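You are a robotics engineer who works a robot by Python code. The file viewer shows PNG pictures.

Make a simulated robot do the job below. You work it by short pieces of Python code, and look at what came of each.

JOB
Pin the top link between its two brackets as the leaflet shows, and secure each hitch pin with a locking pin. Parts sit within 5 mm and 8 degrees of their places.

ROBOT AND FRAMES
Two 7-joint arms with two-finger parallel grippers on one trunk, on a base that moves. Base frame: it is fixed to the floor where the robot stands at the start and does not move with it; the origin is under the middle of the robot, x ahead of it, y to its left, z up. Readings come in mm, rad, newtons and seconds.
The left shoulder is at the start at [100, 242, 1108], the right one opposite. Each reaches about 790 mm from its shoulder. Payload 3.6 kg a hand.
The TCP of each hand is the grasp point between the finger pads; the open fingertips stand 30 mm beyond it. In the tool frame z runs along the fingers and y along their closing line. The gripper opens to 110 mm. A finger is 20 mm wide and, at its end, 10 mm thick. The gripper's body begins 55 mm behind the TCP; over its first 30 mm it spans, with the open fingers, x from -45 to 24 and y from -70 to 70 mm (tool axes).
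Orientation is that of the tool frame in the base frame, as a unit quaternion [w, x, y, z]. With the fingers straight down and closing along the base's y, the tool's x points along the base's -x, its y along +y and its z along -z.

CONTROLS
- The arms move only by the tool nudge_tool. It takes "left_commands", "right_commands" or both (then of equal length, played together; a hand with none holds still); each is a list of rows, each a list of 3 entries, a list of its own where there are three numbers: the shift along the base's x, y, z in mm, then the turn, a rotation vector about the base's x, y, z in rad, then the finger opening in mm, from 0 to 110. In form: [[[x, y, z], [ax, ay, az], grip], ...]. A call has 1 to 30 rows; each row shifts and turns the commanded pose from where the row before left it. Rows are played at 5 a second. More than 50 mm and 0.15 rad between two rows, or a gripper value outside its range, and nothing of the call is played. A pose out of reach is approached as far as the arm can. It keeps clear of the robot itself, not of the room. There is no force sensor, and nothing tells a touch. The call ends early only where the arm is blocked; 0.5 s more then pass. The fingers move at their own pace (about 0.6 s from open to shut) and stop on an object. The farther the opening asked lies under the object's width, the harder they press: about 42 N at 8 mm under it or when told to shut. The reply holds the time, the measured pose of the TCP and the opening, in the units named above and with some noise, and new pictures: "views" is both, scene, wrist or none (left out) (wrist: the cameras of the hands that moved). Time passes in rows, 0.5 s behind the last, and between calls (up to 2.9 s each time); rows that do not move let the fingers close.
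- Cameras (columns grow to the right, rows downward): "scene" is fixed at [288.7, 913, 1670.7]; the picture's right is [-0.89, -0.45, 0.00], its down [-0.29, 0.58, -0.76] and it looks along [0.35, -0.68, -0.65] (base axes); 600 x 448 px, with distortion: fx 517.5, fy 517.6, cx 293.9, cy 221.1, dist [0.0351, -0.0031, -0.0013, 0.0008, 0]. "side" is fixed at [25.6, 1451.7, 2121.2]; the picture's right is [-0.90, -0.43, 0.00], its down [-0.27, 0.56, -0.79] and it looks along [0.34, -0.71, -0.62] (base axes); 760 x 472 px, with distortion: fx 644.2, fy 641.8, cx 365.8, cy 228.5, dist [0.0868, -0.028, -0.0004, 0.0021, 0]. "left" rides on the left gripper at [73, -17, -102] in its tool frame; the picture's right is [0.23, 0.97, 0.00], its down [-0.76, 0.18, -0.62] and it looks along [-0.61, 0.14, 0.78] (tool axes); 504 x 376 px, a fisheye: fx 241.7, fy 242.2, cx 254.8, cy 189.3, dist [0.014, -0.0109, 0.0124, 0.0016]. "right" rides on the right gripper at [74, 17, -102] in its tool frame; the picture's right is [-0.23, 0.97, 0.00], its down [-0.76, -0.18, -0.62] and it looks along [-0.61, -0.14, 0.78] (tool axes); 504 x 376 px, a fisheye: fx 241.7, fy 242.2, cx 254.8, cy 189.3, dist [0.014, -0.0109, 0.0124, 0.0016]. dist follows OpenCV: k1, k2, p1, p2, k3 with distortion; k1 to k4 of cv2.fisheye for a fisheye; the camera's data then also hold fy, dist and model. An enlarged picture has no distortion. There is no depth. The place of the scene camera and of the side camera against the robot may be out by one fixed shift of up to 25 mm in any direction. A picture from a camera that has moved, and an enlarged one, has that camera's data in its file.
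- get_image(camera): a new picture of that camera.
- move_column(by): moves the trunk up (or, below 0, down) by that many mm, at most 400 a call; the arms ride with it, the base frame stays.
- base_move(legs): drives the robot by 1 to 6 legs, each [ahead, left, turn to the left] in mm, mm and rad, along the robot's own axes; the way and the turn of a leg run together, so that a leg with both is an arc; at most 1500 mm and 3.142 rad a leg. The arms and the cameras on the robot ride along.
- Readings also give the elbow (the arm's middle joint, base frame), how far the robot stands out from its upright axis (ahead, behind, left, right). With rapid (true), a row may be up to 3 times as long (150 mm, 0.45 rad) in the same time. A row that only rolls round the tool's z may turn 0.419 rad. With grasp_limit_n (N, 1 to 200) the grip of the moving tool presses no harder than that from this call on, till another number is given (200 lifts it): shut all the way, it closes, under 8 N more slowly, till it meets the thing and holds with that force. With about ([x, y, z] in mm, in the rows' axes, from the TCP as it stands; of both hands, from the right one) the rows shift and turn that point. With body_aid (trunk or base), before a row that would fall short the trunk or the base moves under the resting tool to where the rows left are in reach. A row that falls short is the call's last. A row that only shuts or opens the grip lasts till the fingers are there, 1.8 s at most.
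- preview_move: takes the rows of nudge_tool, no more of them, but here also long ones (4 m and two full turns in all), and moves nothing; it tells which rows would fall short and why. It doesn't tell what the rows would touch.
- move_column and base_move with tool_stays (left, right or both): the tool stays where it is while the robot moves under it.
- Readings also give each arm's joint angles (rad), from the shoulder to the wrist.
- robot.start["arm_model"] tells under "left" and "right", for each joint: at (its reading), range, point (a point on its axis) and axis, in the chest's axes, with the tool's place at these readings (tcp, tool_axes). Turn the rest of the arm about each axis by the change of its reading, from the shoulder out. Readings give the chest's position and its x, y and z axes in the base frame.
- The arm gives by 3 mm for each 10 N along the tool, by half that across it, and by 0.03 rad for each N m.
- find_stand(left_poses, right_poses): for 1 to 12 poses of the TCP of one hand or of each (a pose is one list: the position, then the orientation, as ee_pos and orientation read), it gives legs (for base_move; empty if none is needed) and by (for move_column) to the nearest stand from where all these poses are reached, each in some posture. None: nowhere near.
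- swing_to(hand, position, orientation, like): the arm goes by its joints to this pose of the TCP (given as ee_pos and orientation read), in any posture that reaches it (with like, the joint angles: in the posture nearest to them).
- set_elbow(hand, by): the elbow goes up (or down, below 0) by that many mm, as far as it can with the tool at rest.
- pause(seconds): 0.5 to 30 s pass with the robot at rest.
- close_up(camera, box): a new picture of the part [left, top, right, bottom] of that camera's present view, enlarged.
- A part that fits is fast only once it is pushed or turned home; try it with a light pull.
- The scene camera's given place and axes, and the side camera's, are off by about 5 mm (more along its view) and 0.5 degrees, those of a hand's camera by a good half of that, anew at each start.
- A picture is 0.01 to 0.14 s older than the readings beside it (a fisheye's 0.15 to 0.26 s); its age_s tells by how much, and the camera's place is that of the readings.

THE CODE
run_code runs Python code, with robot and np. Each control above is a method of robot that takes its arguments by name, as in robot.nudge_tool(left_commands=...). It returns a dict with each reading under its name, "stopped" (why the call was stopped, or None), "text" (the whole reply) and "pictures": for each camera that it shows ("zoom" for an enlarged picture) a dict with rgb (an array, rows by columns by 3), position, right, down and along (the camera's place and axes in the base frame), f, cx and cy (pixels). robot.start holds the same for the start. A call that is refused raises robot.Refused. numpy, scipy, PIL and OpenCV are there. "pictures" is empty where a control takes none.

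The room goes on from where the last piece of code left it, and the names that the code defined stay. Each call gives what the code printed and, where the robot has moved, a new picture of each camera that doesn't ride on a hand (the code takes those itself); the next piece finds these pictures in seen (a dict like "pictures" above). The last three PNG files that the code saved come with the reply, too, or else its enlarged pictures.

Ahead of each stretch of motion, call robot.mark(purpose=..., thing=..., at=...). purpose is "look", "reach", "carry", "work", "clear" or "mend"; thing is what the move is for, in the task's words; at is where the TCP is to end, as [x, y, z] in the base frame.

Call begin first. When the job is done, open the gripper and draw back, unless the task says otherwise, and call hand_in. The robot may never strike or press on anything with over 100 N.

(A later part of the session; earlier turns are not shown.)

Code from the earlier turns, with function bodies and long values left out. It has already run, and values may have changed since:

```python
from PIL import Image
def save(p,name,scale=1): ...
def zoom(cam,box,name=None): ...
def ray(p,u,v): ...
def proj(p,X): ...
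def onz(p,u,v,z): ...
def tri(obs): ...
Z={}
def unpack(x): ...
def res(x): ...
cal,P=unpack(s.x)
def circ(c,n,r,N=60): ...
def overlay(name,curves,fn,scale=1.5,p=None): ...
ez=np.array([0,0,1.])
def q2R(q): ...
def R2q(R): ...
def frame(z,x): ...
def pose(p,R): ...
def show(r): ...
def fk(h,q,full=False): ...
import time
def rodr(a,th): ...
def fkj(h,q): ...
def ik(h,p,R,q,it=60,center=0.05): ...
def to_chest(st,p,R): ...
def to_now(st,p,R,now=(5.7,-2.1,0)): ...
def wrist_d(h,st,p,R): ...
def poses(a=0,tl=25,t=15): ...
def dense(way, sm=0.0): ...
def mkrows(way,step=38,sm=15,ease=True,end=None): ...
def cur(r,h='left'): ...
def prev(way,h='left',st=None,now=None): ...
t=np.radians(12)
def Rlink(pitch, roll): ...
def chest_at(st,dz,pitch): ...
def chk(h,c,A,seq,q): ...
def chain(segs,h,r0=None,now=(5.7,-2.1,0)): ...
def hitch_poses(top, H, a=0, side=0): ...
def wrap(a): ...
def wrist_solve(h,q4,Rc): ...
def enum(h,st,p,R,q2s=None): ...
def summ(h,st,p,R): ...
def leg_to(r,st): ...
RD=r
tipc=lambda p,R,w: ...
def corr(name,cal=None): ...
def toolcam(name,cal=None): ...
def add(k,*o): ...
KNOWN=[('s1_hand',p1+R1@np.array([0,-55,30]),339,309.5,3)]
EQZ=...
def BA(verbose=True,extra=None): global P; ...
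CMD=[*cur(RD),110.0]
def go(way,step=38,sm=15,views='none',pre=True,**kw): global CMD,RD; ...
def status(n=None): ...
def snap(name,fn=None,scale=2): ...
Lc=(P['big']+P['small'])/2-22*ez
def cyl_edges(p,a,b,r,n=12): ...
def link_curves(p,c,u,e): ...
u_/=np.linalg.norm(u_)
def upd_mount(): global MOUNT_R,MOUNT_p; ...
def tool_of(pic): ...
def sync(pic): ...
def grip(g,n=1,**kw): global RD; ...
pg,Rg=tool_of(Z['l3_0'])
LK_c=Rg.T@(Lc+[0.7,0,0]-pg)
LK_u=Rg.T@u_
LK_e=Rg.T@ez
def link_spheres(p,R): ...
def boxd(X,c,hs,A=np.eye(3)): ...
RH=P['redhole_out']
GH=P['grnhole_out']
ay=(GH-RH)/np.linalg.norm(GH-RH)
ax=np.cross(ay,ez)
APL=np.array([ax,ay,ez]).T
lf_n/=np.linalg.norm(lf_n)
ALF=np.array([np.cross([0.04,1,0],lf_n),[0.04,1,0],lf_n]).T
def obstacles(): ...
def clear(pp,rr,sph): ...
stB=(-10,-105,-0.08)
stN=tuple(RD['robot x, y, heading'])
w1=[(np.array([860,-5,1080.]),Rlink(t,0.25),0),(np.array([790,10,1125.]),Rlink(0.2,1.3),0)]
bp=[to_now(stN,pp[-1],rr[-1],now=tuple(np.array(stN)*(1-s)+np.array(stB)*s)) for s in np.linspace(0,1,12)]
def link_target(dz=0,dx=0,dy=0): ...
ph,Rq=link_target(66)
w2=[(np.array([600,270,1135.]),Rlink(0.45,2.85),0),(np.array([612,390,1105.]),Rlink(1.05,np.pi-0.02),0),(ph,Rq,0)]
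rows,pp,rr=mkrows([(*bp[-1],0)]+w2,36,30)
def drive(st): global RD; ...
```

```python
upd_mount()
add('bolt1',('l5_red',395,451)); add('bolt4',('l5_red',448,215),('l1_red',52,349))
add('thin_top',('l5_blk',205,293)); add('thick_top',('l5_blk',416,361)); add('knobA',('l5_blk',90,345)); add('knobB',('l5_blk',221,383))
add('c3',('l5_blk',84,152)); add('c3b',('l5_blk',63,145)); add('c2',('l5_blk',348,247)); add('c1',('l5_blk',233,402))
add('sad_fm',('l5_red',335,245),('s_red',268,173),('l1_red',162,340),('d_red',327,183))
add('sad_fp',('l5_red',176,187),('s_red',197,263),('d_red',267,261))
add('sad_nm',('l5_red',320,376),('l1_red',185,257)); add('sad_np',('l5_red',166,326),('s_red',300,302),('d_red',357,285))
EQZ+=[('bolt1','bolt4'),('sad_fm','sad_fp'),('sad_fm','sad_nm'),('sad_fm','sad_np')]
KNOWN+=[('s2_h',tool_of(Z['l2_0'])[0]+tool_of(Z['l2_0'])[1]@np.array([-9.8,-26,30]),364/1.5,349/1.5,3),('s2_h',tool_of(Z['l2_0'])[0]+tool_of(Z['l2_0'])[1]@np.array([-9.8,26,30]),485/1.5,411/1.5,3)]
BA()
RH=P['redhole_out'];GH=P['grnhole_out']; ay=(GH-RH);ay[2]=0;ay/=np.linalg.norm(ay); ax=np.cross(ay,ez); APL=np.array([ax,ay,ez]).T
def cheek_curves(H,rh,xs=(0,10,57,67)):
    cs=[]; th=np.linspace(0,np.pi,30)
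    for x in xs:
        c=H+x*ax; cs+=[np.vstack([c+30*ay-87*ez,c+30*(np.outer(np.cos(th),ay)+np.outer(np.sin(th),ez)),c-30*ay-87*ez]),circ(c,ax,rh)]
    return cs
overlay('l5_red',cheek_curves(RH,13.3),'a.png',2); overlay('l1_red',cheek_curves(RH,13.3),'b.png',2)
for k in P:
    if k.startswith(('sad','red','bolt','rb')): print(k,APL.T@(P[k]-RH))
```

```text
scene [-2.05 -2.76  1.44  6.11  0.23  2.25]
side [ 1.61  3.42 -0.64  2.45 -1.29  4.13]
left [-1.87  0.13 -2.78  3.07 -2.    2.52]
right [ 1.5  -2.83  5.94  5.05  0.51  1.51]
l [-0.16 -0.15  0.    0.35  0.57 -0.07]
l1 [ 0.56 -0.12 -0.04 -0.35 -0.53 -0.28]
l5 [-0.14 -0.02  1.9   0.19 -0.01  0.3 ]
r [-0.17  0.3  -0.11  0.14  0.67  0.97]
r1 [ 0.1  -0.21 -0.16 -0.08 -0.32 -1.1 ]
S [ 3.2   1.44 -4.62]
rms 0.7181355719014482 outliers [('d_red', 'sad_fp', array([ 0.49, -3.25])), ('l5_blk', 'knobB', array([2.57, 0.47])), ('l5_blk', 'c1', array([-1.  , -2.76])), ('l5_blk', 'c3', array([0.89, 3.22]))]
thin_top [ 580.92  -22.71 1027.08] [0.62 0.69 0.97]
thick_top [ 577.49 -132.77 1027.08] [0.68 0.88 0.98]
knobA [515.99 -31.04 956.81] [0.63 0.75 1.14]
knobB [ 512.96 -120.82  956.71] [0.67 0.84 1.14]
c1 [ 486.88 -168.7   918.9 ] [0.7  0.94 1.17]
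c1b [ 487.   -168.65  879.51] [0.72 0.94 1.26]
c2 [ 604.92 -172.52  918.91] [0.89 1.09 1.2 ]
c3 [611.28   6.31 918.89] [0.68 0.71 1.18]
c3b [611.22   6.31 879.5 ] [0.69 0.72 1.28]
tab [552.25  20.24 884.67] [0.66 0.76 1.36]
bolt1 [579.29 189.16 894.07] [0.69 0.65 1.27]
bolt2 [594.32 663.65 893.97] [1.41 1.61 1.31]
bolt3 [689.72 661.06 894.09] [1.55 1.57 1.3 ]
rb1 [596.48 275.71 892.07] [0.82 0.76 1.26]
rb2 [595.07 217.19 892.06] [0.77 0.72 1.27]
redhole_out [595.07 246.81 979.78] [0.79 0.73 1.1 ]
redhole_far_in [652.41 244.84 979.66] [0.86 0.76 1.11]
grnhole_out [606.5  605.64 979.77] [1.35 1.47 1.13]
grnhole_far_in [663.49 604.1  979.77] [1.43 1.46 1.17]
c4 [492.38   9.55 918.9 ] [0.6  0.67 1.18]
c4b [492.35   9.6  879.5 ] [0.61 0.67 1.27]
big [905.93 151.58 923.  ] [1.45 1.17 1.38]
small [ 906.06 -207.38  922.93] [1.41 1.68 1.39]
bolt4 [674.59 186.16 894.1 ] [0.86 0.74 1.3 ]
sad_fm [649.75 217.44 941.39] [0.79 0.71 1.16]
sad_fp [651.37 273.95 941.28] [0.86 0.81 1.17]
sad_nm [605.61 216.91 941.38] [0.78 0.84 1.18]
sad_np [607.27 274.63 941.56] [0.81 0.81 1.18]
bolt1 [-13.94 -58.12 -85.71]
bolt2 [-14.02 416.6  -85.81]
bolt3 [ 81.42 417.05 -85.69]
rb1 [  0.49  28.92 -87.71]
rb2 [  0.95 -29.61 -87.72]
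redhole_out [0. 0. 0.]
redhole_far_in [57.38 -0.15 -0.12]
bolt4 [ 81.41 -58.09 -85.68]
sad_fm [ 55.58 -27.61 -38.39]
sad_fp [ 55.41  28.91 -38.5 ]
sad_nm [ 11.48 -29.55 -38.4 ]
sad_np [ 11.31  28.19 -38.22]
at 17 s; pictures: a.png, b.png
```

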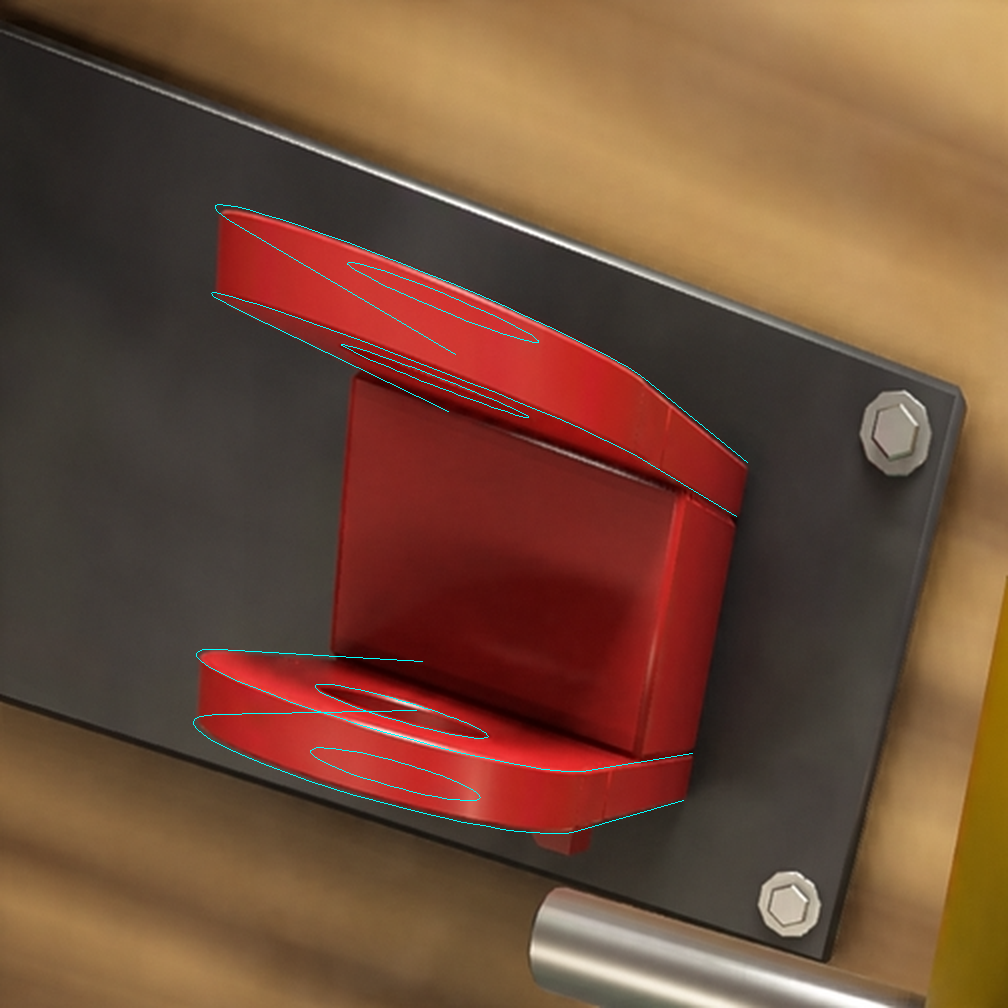

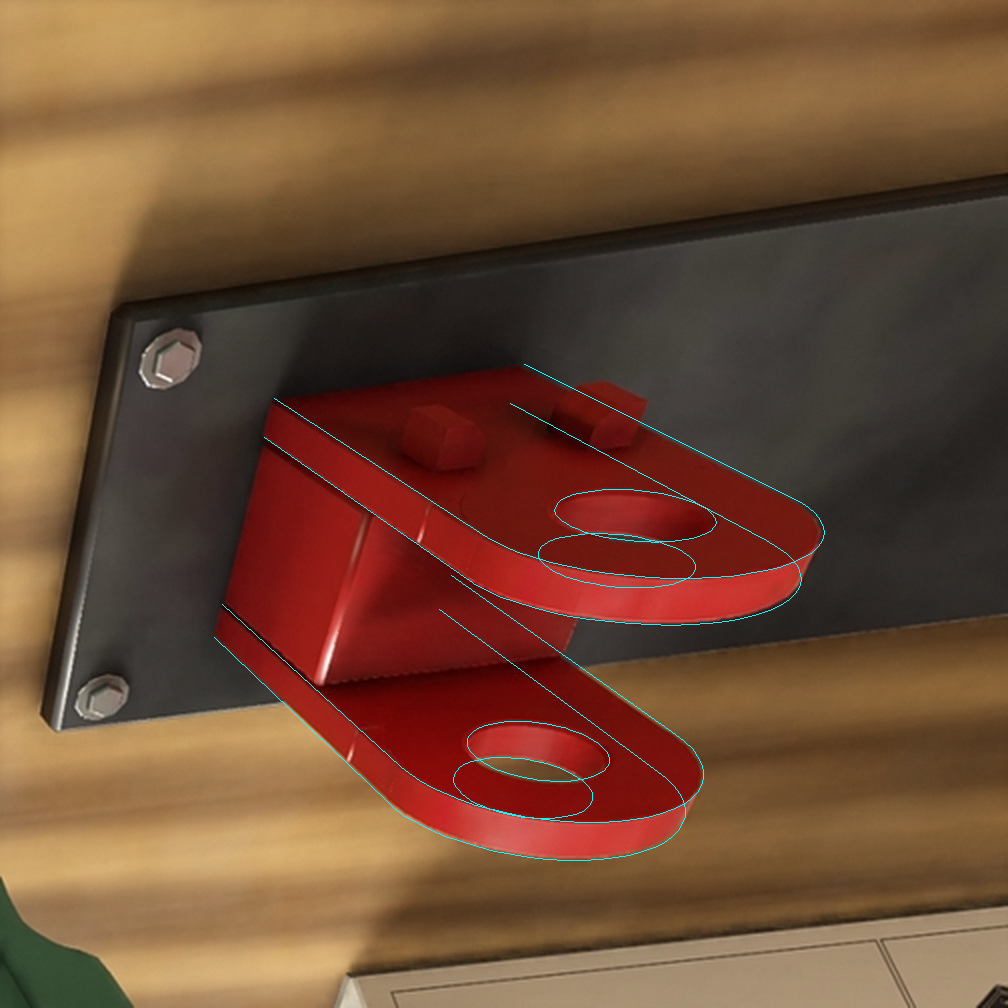

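```python
for nm,u,v,x in [('s_grn',204,280,56),('s_grn',312,145,56),('s_grn',306,335,11),('d_grn',305,221,56),('d_grn',378,129,56)]:
    o,d=ray(corr(nm),u,v); s_=(x-(o-GH)@ax)/(d@ax); print(nm,APL.T@(o+d*s_-GH))
def hitch(top,H,th,ph,g=24,dep=13,L=100):
    th=np.radians(th);ph=np.radians(ph); n=np.sin(ph)*ay-np.cos(ph)*ez
    Ri=frame(np.cos(th)*ax+np.sin(th)*n,np.sin(th)*ax-np.cos(th)*n); Q=rodr(ay,np.pi/2); Rk=Q@Ri
    b=30-dep; pk=top-g*ez-Rk[:,2]*b; pin=H-ax*(50-g)-Ri[:,2]*b
    return dict(app=(pk-Rk[:,2]*50,Rk),pick=(pk,Rk),lift=(pk+[0,0,55],Rk),pre=(pin-ax*(L+8),Ri),inn=(pin,Ri))
def chest_clear(h,q):
    T,Rt,J,pp=fkj(h,q); m=1e9
    for a,b,r in [(pp[3],pp[5],48),(pp[5],T-55*Rt[:,2],55),(pp[1]*0.4+pp[3]*0.6,pp[3],55)]:
        for s in np.linspace(0,1,6):
            X=a+(b-a)*s; dz=max(X[2]-120,0,-330-X[2]); e=np.array([(X[0]+25)/160,X[1]/195,dz/100]); n=np.linalg.norm(e); m=min(m,(n-1)/n*np.linalg.norm([X[0]+25,X[1],dz])-r)
    return m
def good(h,st,p,R,br,mg=0.2):
    o=enum(h,st,p,R); return [x for x in o if x[2]>mg and np.sign(x[1][5])==br and x[1][0]>-0.3 and (x[3][2]>1030 or x[3][0]<310) and chest_clear(h,x[1])>15]
def sw(o): return f"{o[0][0]}..{o[-1][0]}(j5 {o[0][1][4]:.1f}..{o[-1][1][4]:.1f} j6 {o[len(o)//2][1][5]:.1f})" if o else 'none'
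for st in [(20,-100,0.3),(40,-90,0.45),(40,-60,0.45),(60,-90,0.3),(40,-50,0.3),(40,-93,0.6),(-20,120,0),(-20,200,0.1)]:
    print(st,'LEFT d',round(wrist_d('left',st,*link_target(0))[0]),[sw(good('left',st,*link_target(z),br)) for br in(1,-1) for z in(66,0)])
    for th,ph in [(45,60),(60,70)]:
        Hh=hitch(P['thick_top'],RH,th,ph)
        for br in(1,-1): print('    ',th,ph,br,[f"{k} {wrist_d('right',st,*Hh[k])[0]:.0f} "+sw(good('right',st,*Hh[k],br)) for k in('pick','pre','inn')])
```

```text
s_grn [ 56.    28.01 -36.61]
s_grn [ 56.   -29.5  -36.14]
s_grn [ 11.    29.95 -29.33]
d_grn [ 56.    28.04 -36.9 ]
d_grn [ 56.   -29.01 -35.57]
(20, -100, 0.3) LEFT d 475 ['30..90(j5 -2.6..-2.5 j6 0.7)', '15..120(j5 -2.6..2.3 j6 0.5)', '-30..105(j5 0.9..0.2 j6 -0.8)', '-30..120(j5 0.9..-0.7 j6 -0.7)']
     45 60 1 ['pick 470 60..105(j5 -1.8..-1.0 j6 1.6)', 'pre 454 none', 'inn 493 none']
     45 60 -1 ['pick 470 60..60(j5 2.7..2.7 j6 -2.0)', 'pre 454 90..90(j5 0.8..0.8 j6 -1.7)', 'inn 493 75..120(j5 0.6..0.8 j6 -1.3)']
     60 70 1 ['pick 453 75..105(j5 -1.3..-0.7 j6 1.3)', 'pre 430 none', 'inn 480 none']
     60 70 -1 ['pick 453 none', 'pre 430 90..120(j5 0.5..0.6 j6 -1.2)', 'inn 480 90..135(j5 0.5..0.3 j6 -0.8)']
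(40, -90, 0.45) LEFT d 486 ['30..120(j5 -2.6..2.6 j6 0.5)', '15..120(j5 -2.6..2.3 j6 0.5)', '-15..120(j5 0.9..-0.4 j6 -0.6)', '-15..120(j5 0.9..-0.6 j6 -0.5)']
     45 60 1 ['pick 420 75..135(j5 -1.5..-0.4 j6 1.5)', 'pre 407 none', 'inn 439 none']
     45 60 -1 ['pick 420 none', 'pre 407 90..120(j5 0.9..1.1 j6 -1.9)', 'inn 439 90..135(j5 0.7..0.9 j6 -1.4)']
     60 70 1 ['pick 406 75..135(j5 -1.2..-0.1 j6 1.1)', 'pre 379 none', 'inn 424 none']
     60 70 -1 ['pick 406 135..135(j5 -2.6..-2.6 j6 -1.1)', 'pre 379 90..135(j5 0.6..0.7 j6 -1.4)', 'inn 424 90..135(j5 0.5..0.4 j6 -1.0)']
(40, -60, 0.45) LEFT d 472 ['45..75(j5 -2.6..-2.6 j6 0.7)', '30..120(j5 -2.6..2.5 j6 0.6)', '-15..120(j5 0.9..-0.2 j6 -0.7)', '-15..120(j5 0.9..-0.4 j6 -0.6)']
     45 60 1 ['pick 421 75..135(j5 -1.5..-0.4 j6 1.3)', 'pre 378 none', 'inn 412 none']
     45 60 -1 ['pick 421 none', 'pre 378 90..135(j5 0.9..1.1 j6 -1.8)', 'inn 412 90..135(j5 0.7..0.9 j6 -1.4)']
     60 70 1 ['pick 410 75..135(j5 -1.2..-0.1 j6 1.2)', 'pre 351 none', 'inn 399 none']
     60 70 -1 ['pick 410 135..135(j5 -2.6..-2.6 j6 -1.2)', 'pre 351 90..150(j5 0.6..0.6 j6 -1.5)', 'inn 399 90..135(j5 0.5..0.4 j6 -1.0)']
(60, -90, 0.3) LEFT d 437 ['30..75(j5 -2.6..-2.5 j6 0.7)', '30..60(j5 -2.6..-2.5 j6 0.8)', '-15..105(j5 1.0..0.2 j6 -0.9)', '-30..105(j5 1.0..-0.2 j6 -0.8)']
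     45 60 1 ['pick 429 75..105(j5 -1.5..-0.9 j6 1.5)', 'pre 434 none', 'inn 466 none']
     45 60 -1 ['pick 429 none', 'pre 434 none', 'inn 466 90..120(j5 0.7..0.9 j6 -1.4)']
     60 70 1 ['pick 413 75..105(j5 -1.2..-0.6 j6 1.2)', 'pre 406 none', 'inn 450 none']
     60 70 -1 ['pick 413 none', 'pre 406 90..120(j5 0.6..0.6 j6 -1.4)', 'inn 450 90..135(j5 0.5..0.4 j6 -0.9)']
(40, -50, 0.3) LEFT d 433 ['60..60(j5 -2.7..-2.7 j6 0.8)', 'none', '-15..105(j5 0.9..0.2 j6 -0.9)', '-15..105(j5 0.9..-0.1 j6 -0.8)']
     45 60 1 ['pick 448 60..105(j5 -1.8..-1.0 j6 1.6)', 'pre 401 none', 'inn 440 none']
     45 60 -1 ['pick 448 none', 'pre 401 90..120(j5 0.9..1.0 j6 -1.8)', 'inn 440 90..135(j5 0.7..0.8 j6 -1.3)']
     60 70 1 ['pick 436 75..105(j5 -1.2..-0.7 j6 1.4)', 'pre 377 none', 'inn 429 none']
     60 70 -1 ['pick 436 none', 'pre 377 90..135(j5 0.5..0.6 j6 -1.3)', 'inn 429 90..135(j5 0.5..0.3 j6 -0.9)']
(40, -93, 0.6) LEFT d 524 ['15..120(j5 -2.7..2.4 j6 0.6)', '15..120(j5 -2.6..2.1 j6 0.3)', '0..120(j5 1.0..-0.7 j6 -0.6)', '0..120(j5 1.0..-0.9 j6 -0.4)']
     45 60 1 ['pick 396 75..135(j5 -1.5..-0.4 j6 1.4)', 'pre 376 90..90(j5 2.6..2.6 j6 2.2)', 'inn 404 none']
     45 60 -1 ['pick 396 none', 'pre 376 90..135(j5 1.0..1.2 j6 -1.9)', 'inn 404 90..135(j5 0.8..0.9 j6 -1.5)']
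     60 70 1 ['pick 386 75..150(j5 -1.2..0.1 j6 1.1)', 'pre 346 none', 'inn 388 none']
     60 70 -1 ['pick 386 135..150(j5 -2.6..-2.3 j6 -1.2)', 'pre 346 90..135(j5 0.6..0.7 j6 -1.6)', 'inn 388 90..120(j5 0.5..0.4 j6 -1.2)']
(-20, 120, 0) LEFT d 371 ['none', 'none', '-15..105(j5 0.6..0.4 j6 -1.3)', '-15..105(j5 0.5..0.2 j6 -1.1)']
     45 60 1 ['pick 592 75..120(j5 -2.1..-1.2 j6 2.4)', 'pre 349 15..30(j5 2.6..2.7 j6 1.6)', 'inn 427 none']
     45 60 -1 ['pick 592 120..120(j5 -2.6..-2.6 j6 -2.3)', 'pre 349 15..150(j5 0.4..0.6 j6 -1.4)', 'inn 427 15..135(j5 0.5..0.4 j6 -1.0)']
     60 70 1 ['pick 589 60..120(j5 -2.0..-0.9 j6 2.3)', 'pre 353 none', 'inn 442 135..135(j5 2.5..2.5 j6 0.5)']
     60 70 -1 ['pick 589 105..120(j5 -2.6..-2.4 j6 -2.2)', 'pre 353 15..135(j5 0.8..0.0 j6 -0.9)', 'inn 442 15..135(j5 0.9..-0.4 j6 -0.4)']
(-20, 200, 0.1) LEFT d 393 ['0..0(j5 2.7..2.7 j6 1.4)', 'none', '0..120(j5 0.3..0.5 j6 -1.4)', '0..120(j5 0.2..0.4 j6 -1.3)']
     45 60 1 ['pick 598 120..120(j5 -1.5..-1.5 j6 2.7)', 'pre 272 none', 'inn 361 none']
     45 60 -1 ['pick 598 120..120(j5 -2.4..-2.4 j6 -2.7)', 'pre 272 15..135(j5 0.6..0.5 j6 -1.5)', 'inn 361 0..120(j5 0.7..0.3 j6 -1.0)']
     60 70 1 ['pick 602 none', 'pre 288 none', 'inn 386 30..120(j5 -2.7..2.6 j6 0.5)']
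     60 70 -1 ['pick 602 none', 'pre 288 0..120(j5 1.0..-0.0 j6 -1.2)', 'inn 386 0..120(j5 1.1..-0.3 j6 -0.5)']
at 17 s; pictures: none, as the robot has not moved
```

```python
import itertools
t0=time.time(); res_=[]
grasps=[(0.01,0),(15,0),(25,0),(20,45),(30,45),(20,90),(30,90),(40,30)]
HH={g:hitch(P['thick_top'],RH,*g) for g in grasps}
for bx,by,yw in itertools.product([-60,-20,20,60],[-100,-60,-20,20],[0.15,0.3,0.45,0.6,0.75]):
    st=(bx,by,yw)
    if wrist_d('left',st,*link_target(0))[0]>580: continue
    nl=[len([x for x in good('left',st,*link_target(z),1,0.2) if x[1][4]<0]) for z in(0,60)]
    if min(nl)<3: continue
    for g in grasps:
        ns=[]
        for k in('pre','inn','pick','lift'):
            if wrist_d('right',st,*HH[g][k])[0]>580: ns=[0];break
            ns.append(len(good('right',st,*HH[g][k],-1,0.15)))
            if ns[-1]==0: break
        if min(ns)>0: res_.append((min(ns),sum(ns),st,g,nl,ns))
print(time.time()-t0)
for x in sorted(res_,reverse=True)[:25]: print(x)
```

```text
25.34691882133484
(4, 19, (-60, -60, 0.45), (30, 90), [6, 7], [6, 5, 4, 4])
(4, 18, (-20, -60, 0.45), (20, 90), [5, 5], [4, 5, 5, 4])
(4, 18, (-20, -100, 0.6), (30, 90), [7, 8], [5, 5, 4, 4])
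(4, 18, (-20, -100, 0.45), (30, 90), [7, 7], [4, 5, 4, 5])
(4, 18, (-60, -60, 0.45), (20, 90), [6, 7], [5, 5, 4, 4])
(4, 18, (-60, -60, 0.3), (30, 90), [5, 5], [5, 5, 4, 4])
(4, 18, (-60, -100, 0.45), (30, 90), [7, 8], [4, 5, 4, 5])
(4, 17, (20, -60, 0.6), (30, 90), [5, 5], [4, 4, 5, 4])
(4, 17, (-20, -100, 0.6), (20, 90), [7, 8], [4, 4, 5, 4])
(4, 16, (20, -100, 0.6), (30, 90), [7, 7], [4, 4, 4, 4])
(3, 19, (-60, -20, 0.45), (30, 90), [4, 4], [6, 6, 3, 4])
(3, 18, (-20, -60, 0.45), (30, 90), [5, 5], [5, 5, 3, 5])
(3, 18, (-60, -20, 0.45), (20, 90), [4, 4], [6, 5, 4, 3])
(3, 17, (-20, -60, 0.6), (30, 90), [7, 7], [5, 5, 4, 3])
(3, 17, (-20, -60, 0.6), (20, 90), [7, 7], [3, 5, 5, 4])
(3, 16, (20, -60, 0.45), (30, 90), [3, 3], [3, 4, 5, 4])
(3, 16, (-20, -20, 0.6), (30, 90), [4, 5], [5, 4, 4, 3])
(3, 16, (-60, -100, 0.45), (20, 90), [7, 8], [3, 5, 4, 4])
(3, 15, (-20, -60, 0.3), (30, 90), [3, 3], [3, 3, 4, 5])
(2, 15, (-20, -20, 0.6), (20, 90), [4, 5], [2, 5, 5, 3])
(2, 15, (-60, 20, 0.6), (30, 90), [4, 5], [5, 5, 3, 2])
(2, 15, (-60, 20, 0.6), (0.01, 0), [4, 5], [2, 6, 5, 2])
(2, 14, (20, -60, 0.45), (20, 90), [3, 3], [2, 4, 4, 4])
(2, 14, (20, -100, 0.45), (30, 90), [5, 5], [2, 4, 4, 4])
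(2, 14, (-60, 20, 0.6), (20, 90), [4, 5], [3, 5, 4, 2])
at 17 s; pictures: none, as the robot has not moved
```

```python
stN=tuple(RD['robot x, y, heading']); stR=(-20,-75,0.45)
Hh=hitch(P['thick_top'],RH,25,90)
for k in('app','pick','lift','pre','inn'):
    print(k,Hh[k][0],round(wrist_d('right',stR,*Hh[k])[0]))
    for x in good('right',stR,*Hh[k],-1,0.1): print('    ',x[0],x[1],x[3].round(),round(chest_clear('right',x[1])))
print(to_now(stN,*cur(RD,'right'),now=stR))
for th,ph in [(25,90),(45,90),(60,90),(60,70),(75,80),(90,90)]:
    H2=hitch(P['thick_top'],RH,th,ph); mid=((H2['lift'][0]+H2['pre'][0])/2+[0,0,40],rodr(ay,np.pi/4)@H2['pre'][1])
    m0=(np.array([450,-200,1170.]),frame([0,0.2,-1],[0,1,0]))
    print(th,ph,chain([(stR,[H2['app'],H2['pick'],H2['lift'],mid,H2['pre'],H2['inn']])],'right',RD,stN))
```

```text
app [ 576.58 -161.07 1063.8 ] 425
     45 [ 1.25  0.94 -0.33  1.77  2.67 -2.63  0.68] [ 436. -395. 1033.] 177
     60 [ 1.43  1.11 -0.66  1.77  2.53 -2.23  0.36] [ 424. -430. 1075.] 182
     75 [ 1.84  1.23 -1.22  1.77  2.5  -1.92  0.14] [ 409. -451. 1124.] 183
     90 [ 2.43  1.23 -1.95  1.77  2.55 -1.65 -0.07] [ 392. -459. 1177.] 177
pick [ 577.26 -139.95 1018.49] 415
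     60 [ 1.27  1.06 -0.6   1.82  2.37 -2.13  0.31] [ 424. -421. 1046.] 181
     75 [ 1.62  1.2  -1.09  1.82  2.36 -1.82  0.12] [ 416. -443. 1098.] 183
     90 [ 2.18  1.22 -1.79  1.82  2.4  -1.55 -0.06] [ 405. -452. 1153.] 180
     105 [ 2.64  1.12 -2.37  1.82  2.5  -1.31 -0.25] [ 393. -445. 1208.] 170
     120 [-0.29  2.18  0.41  1.82  2.67 -1.11 -0.48] [ 381. -424. 1260.] 154
lift [ 577.26 -139.95 1073.49] 430
     45 [ 1.33  0.9  -0.4   1.75  2.66 -2.63  0.72] [ 446. -380. 1041.] 176
     60 [ 1.52  1.06 -0.73  1.75  2.52 -2.23  0.4 ] [ 435. -414. 1082.] 181
     75 [ 1.88  1.17 -1.24  1.75  2.5  -1.92  0.18] [ 420. -436. 1131.] 181
     90 [ 2.38  1.17 -1.88  1.75  2.55 -1.66 -0.02] [ 403. -445. 1182.] 175
     105 [ 2.76  1.07 -2.39  1.75  2.65 -1.44 -0.22] [ 385. -439. 1234.] 163
pre [445.51 244.39 979.78] 451
     30 [ 0.87 -0.17 -1.11  1.65 -0.41 -1.66  0.03] [309. -97. 874.] 41
     90 [ 1.59 -0.08 -1.79  1.65  0.65 -2.27  1.01] [ 417.  -73. 1039.] 83
     105 [ 1.77 -0.13 -1.96  1.65  0.88 -2.29  1.23] [ 414.  -57. 1089.] 74
     120 [ 1.94 -0.22 -2.12  1.65  1.07 -2.24  1.4 ] [ 398.  -39. 1135.] 58
inn [553.46 240.95 979.78] 484
     15 [ 0.83 -0.22 -0.73  1.47 -0.62 -1.16 -0.26] [301. -91. 873.] 36
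     90 [ 1.59  0.06 -1.73  1.47  0.36 -1.8   0.75] [ 440. -110. 1040.] 101
     105 [ 1.75  0.02 -1.94  1.47  0.54 -1.83  0.95] [ 440.  -96. 1085.] 95
     120 [ 1.9  -0.06 -2.14  1.47  0.71 -1.81  1.12] [ 430.  -78. 1127.] 82
     135 [ 2.04 -0.16 -2.32  1.47  0.86 -1.75  1.27] [ 409.  -57. 1162.] 63
(array([ 330.8 ,  -68.92, 1216.5 ]), array([[-0.9 , -0.43, -0.  ],
       [-0.43,  0.9 , -0.  ],
       [ 0.  , -0.  , -1.  ]]))
25 90 right hand would fall short: row 1, 2, 3, 4, 5, 6 (row 1: joint 7 at its end (1 is at the shoulder); short by 205.0 mm and 0.803 rad; another posture of the arm reaches the last pose; with body_aid the robot looks for a place from which the rows are in reach)
45 90 right hand would fall short: row 1, 2, 3, 4, 5, 6 (row 1: joint 7 at its end (1 is at the shoulder); short by 198.0 mm and 0.82 rad; another posture of the arm reaches the last pose; with body_aid the robot looks for a place from which the rows are in reach)
60 90 right hand would fall short: row 1, 2, 3, 4, 5, 6 (row 1: joint 7 at its end (1 is at the shoulder); short by 192.0 mm and 0.855 rad; another posture of the arm reaches the last pose; with body_aid the robot looks for a place from which the rows are in reach)
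60 70 right hand would fall short: row 1, 2, 3, 4, 5, 6 (row 1: joint 7 at its end (1 is at the shoulder); short by 232.0 mm and 1.169 rad; another posture of the arm reaches the last pose; with body_aid the robot looks for a place from which the rows are in reach)
75 80 right hand would fall short: row 1, 2, 3, 4, 5, 6 (row 1: joint 7 at its end (1 is at the shoulder); short by 203.0 mm and 1.03 rad; another posture of the arm reaches the last pose; with body_aid the robot looks for a place from which the rows are in reach)
90 90 right hand would fall short: row 1, 2, 3, 4, 5, 6 (row 1: joint 7 at its end (1 is at the shoulder); short by 178.0 mm and 0.942 rad; another posture of the arm reaches the last pose; with body_aid the robot looks for a place from which the rows are in reach)
at 17 s; pictures: scene, side
```

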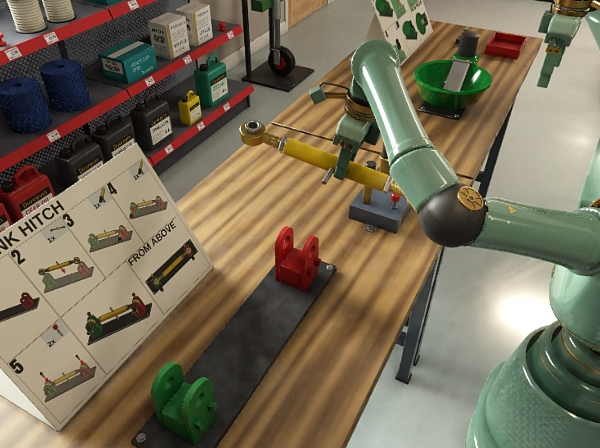

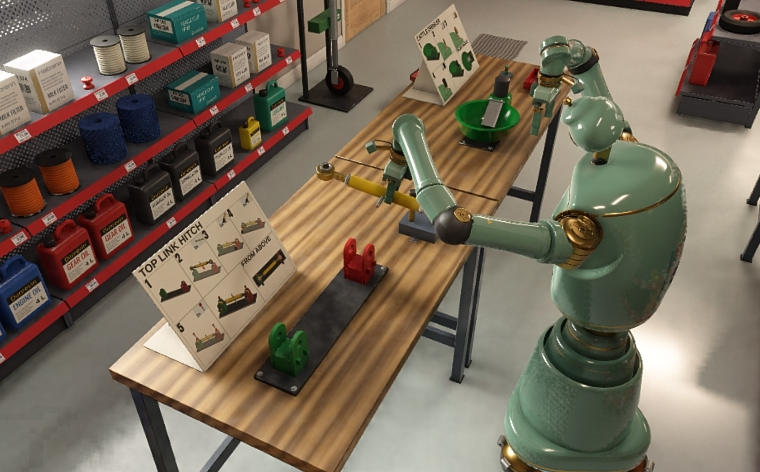

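```python
sync(Z['l5_0'])
stR=(-15,-85,0.45)
bp=[to_now(stN,CMD[0],CMD[1],now=tuple(np.array(stN)*(1-s)+np.array(stR)*s)) for s in np.linspace(0,1,12)]
print(bp[-1][0],bp[-1][1],clear([b[0] for b in bp],[b[1] for b in bp],link_spheres))
ph,Rq=link_target(68)
w2=[(np.array([520,412,1135.]),Rlink(0.5,2.95),0),(np.array([600,408,1100.]),Rlink(1.1,np.pi-0.025),0),(ph,Rq,0)]
rows,pp,rr=mkrows([(*bp[-1],0)]+w2,36,30); print(len(rows),clear(pp,rr,link_spheres))
print(chain([(stR,list(zip(pp[2::2],rr[2::2]))+[(ph,Rq),link_target(0)])],'left',RD,stN))
for z in(68,0): print([(x[0],x[1].round(2).tolist(),x[3].round().tolist()) for x in good('left',stR,*link_target(z),1,0.05)])
```

```text
sync [ 0.03  0.35 -0.  ] [0.46 2.84 1.08]
[ 381.97  418.74 1125.5 ] [[ 0.82  0.55  0.13]
 [ 0.54 -0.83  0.14]
 [ 0.18 -0.05 -0.98]] {'red': 87, 'grn': 124, 'thin': 123, 'thick': 212, 'block': 141, 'leaf': 125, 'table': 165}
17 {'red': 5, 'grn': 8, 'thin': 224, 'thick': 331, 'block': 217, 'leaf': 189, 'table': 109}
every row is in reach
[(15, [1.19, 0.16, -0.21, 1.22, -2.68, 0.99, 0.95], [188.0, 332.0, 957.0]), (30, [1.24, 0.3, -0.44, 1.22, -2.54, 0.86, 1.14], [172.0, 364.0, 972.0]), (45, [1.32, 0.42, -0.68, 1.22, -2.41, 0.72, 1.34], [159.0, 392.0, 995.0]), (60, [1.44, 0.52, -0.96, 1.22, -2.31, 0.57, 1.56], [149.0, 413.0, 1026.0]), (75, [1.59, 0.58, -1.25, 1.22, -2.25, 0.42, 1.8], [143.0, 427.0, 1061.0]), (90, [1.76, 0.61, -1.57, 1.22, -2.29, 0.27, 2.15], [142.0, 432.0, 1100.0]), (105, [1.94, 0.58, -1.89, 1.22, -2.74, 0.15, 2.87], [145.0, 428.0, 1138.0]), (120, [2.09, 0.52, -2.18, 1.22, 2.52, 0.16, -2.18], [153.0, 415.0, 1173.0]), (135, [2.21, 0.42, -2.46, 1.22, 2.13, 0.29, -1.62], [165.0, 395.0, 1204.0])]
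[(0, [1.07, 0.02, 0.02, 1.18, -2.7, 0.96, 0.68], [189.0, 290.0, 924.0]), (15, [1.09, 0.16, -0.21, 1.18, -2.57, 0.84, 0.88], [173.0, 323.0, 928.0]), (30, [1.13, 0.29, -0.44, 1.18, -2.45, 0.71, 1.08], [159.0, 354.0, 942.0]), (45, [1.21, 0.41, -0.69, 1.18, -2.35, 0.57, 1.29], [149.0, 382.0, 965.0]), (60, [1.32, 0.5, -0.96, 1.18, -2.29, 0.42, 1.54], [143.0, 404.0, 994.0]), (75, [1.47, 0.56, -1.26, 1.18, -2.33, 0.28, 1.88], [141.0, 419.0, 1028.0]), (90, [1.63, 0.59, -1.57, 1.18, -2.68, 0.17, 2.52], [144.0, 426.0, 1064.0]), (105, [1.8, 0.56, -1.88, 1.18, 2.69, 0.16, -2.63], [152.0, 425.0, 1100.0]), (120, [1.94, 0.5, -2.17, 1.18, 2.21, 0.27, -1.98], [163.0, 415.0, 1134.0]), (135, [2.06, 0.41, -2.45, 1.18, 2.08, 0.41, -1.69], [178.0, 397.0, 1163.0])]
at 17 s; pictures: scene, side
```

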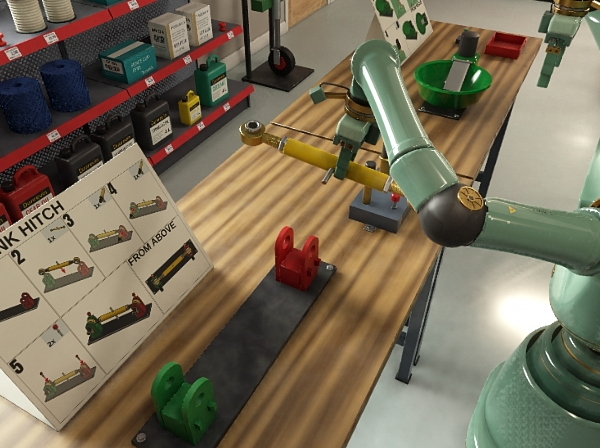

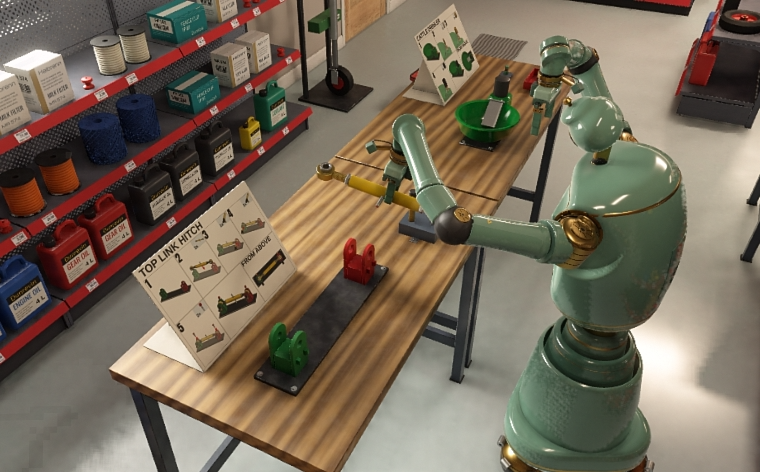

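```python
stR=(-15,-90,0.45)
drive(stR)
snap('l6_0','a.png'); Z['r6_0']=robot.get_image(camera='right')['pictures']['right']; save(Z['r6_0'],'b.png',2)
```

```text
[2.337443420650554, 13.665921137385398, 0.532]
rows None t 19.5 stopped None tcp [ 383.7  410.3 1126.2] -cmd [0. 0. 0.] rot(mrad) [0. 0. 0.] grip 33.4
 q [2.168, 0.742, -1.468, 1.464, -2.402, 2.375, -0.042] elbow [97.8, 440.4, 1201.1] chest [61.5, -53.8, 1111.5]
[-13.5, -92.3, 0.455]
at 19 s; pictures: scene, side, a.png, b.png
```

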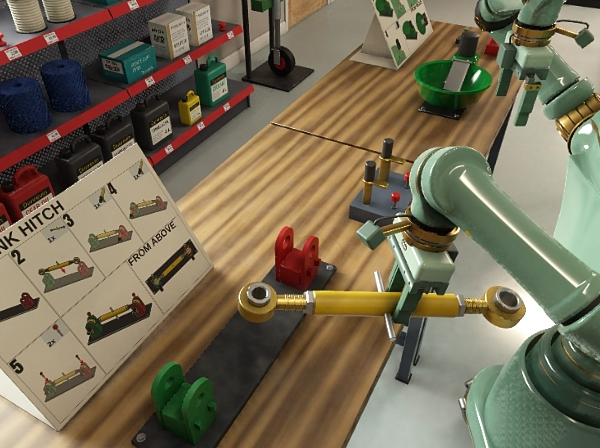

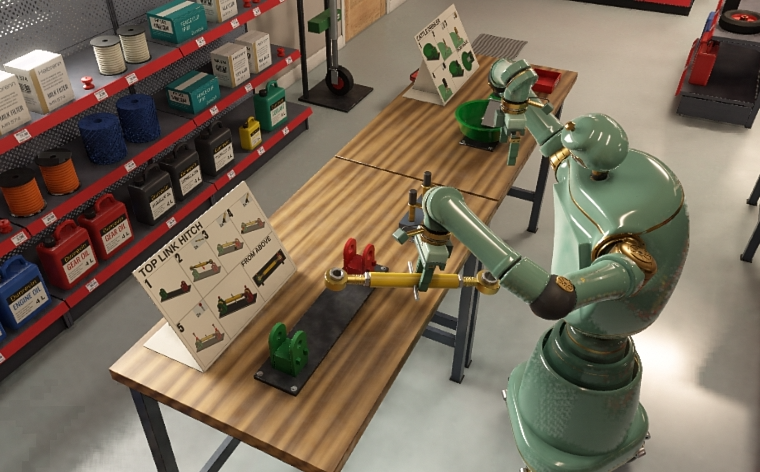

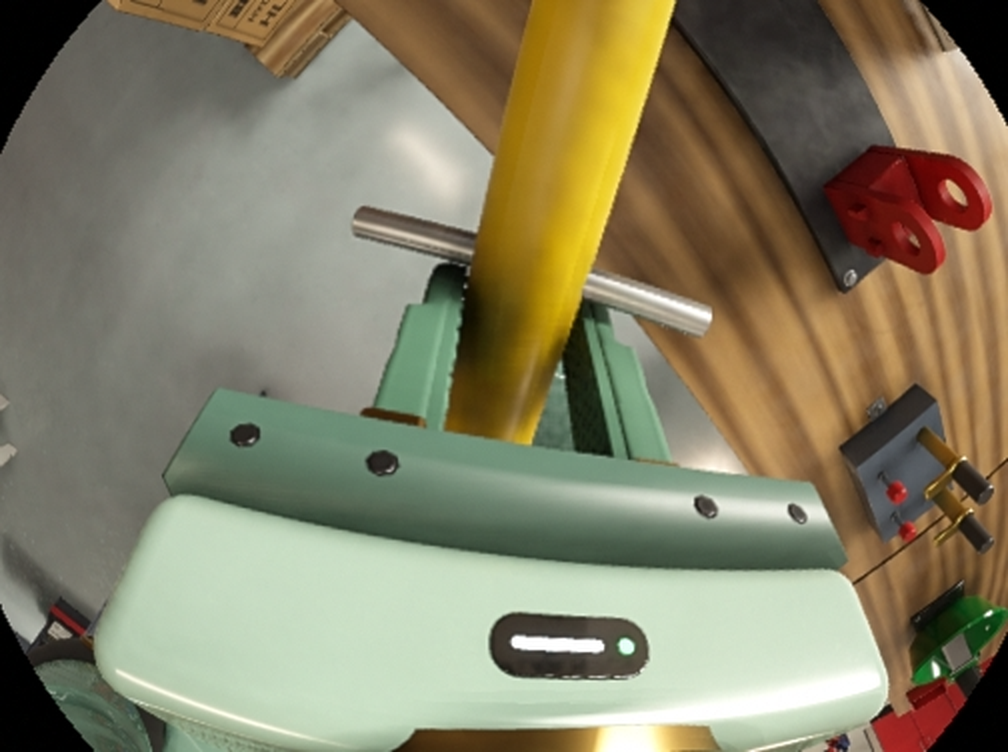

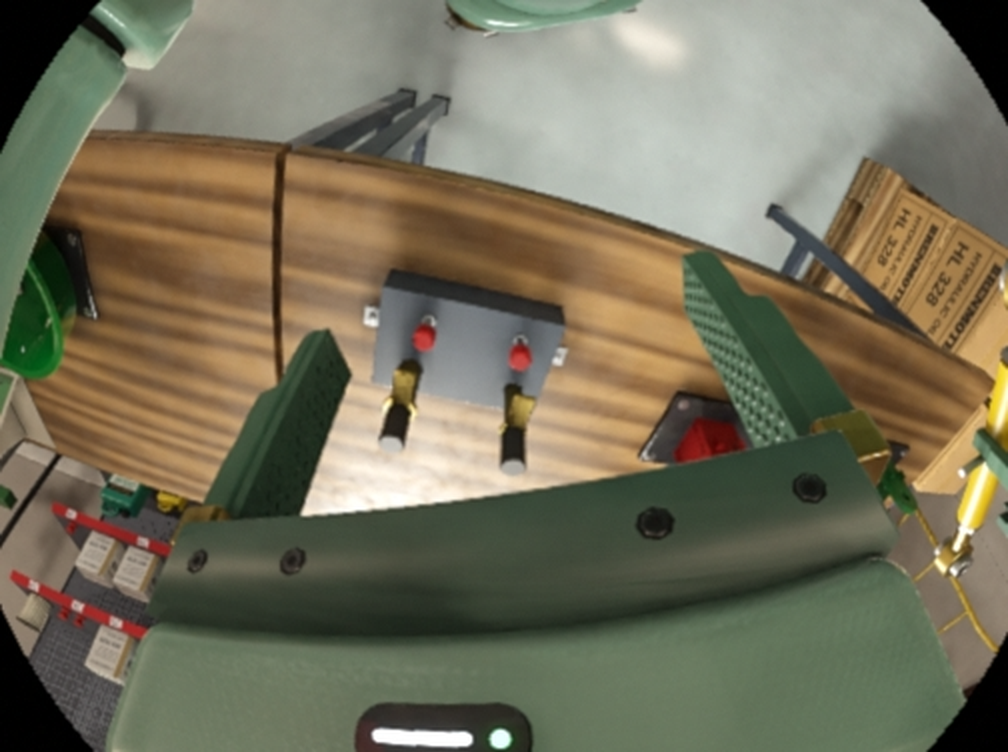

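```python
Z['s6_small']=zoom('scene',[228,272,300,330],'a.png')
Z['s6_big']=zoom('scene',[465,278,537,336],'b.png')
Z['d6_l']=zoom('side',[318,240,505,320],'c.png')
```

```text
at 19 s; pictures: a.png, b.png, c.png
```

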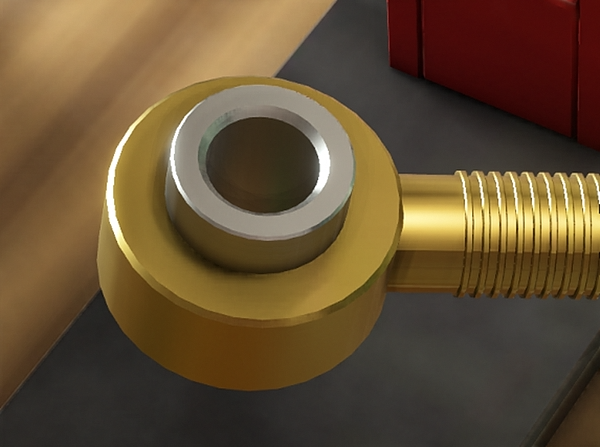

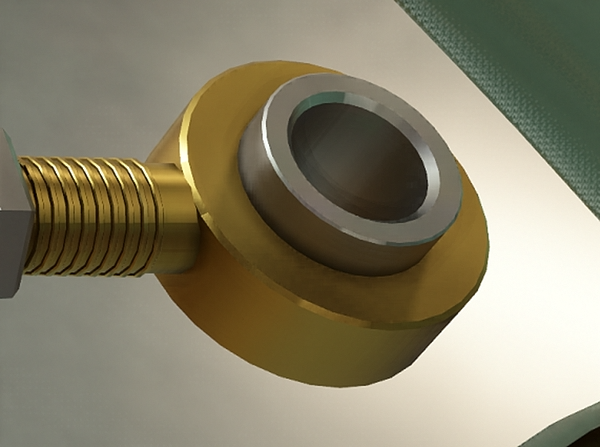

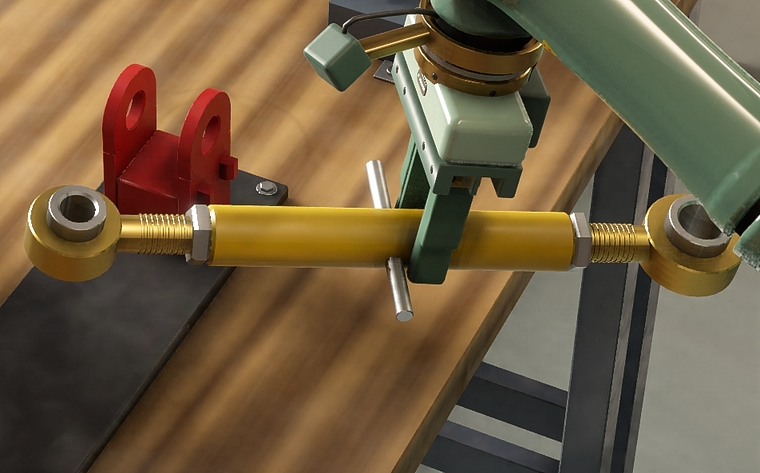

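```python
Z['l6_red']=zoom('left',[405,65,502,152],'a.png')
Z['r6_blk']=zoom('right',[175,128,292,245],'b.png')
Z['r6_f1']=zoom('right',[140,152,190,202]);Z['r6_f2']=zoom('right',[322,112,372,162])
Image.fromarray(np.hstack([Z['r6_f1']['rgb'],Z['r6_f2']['rgb']])).save('c.png')
RDs={6:RD}
```

```text
at 19 s; pictures: a.png, b.png, c.png
```

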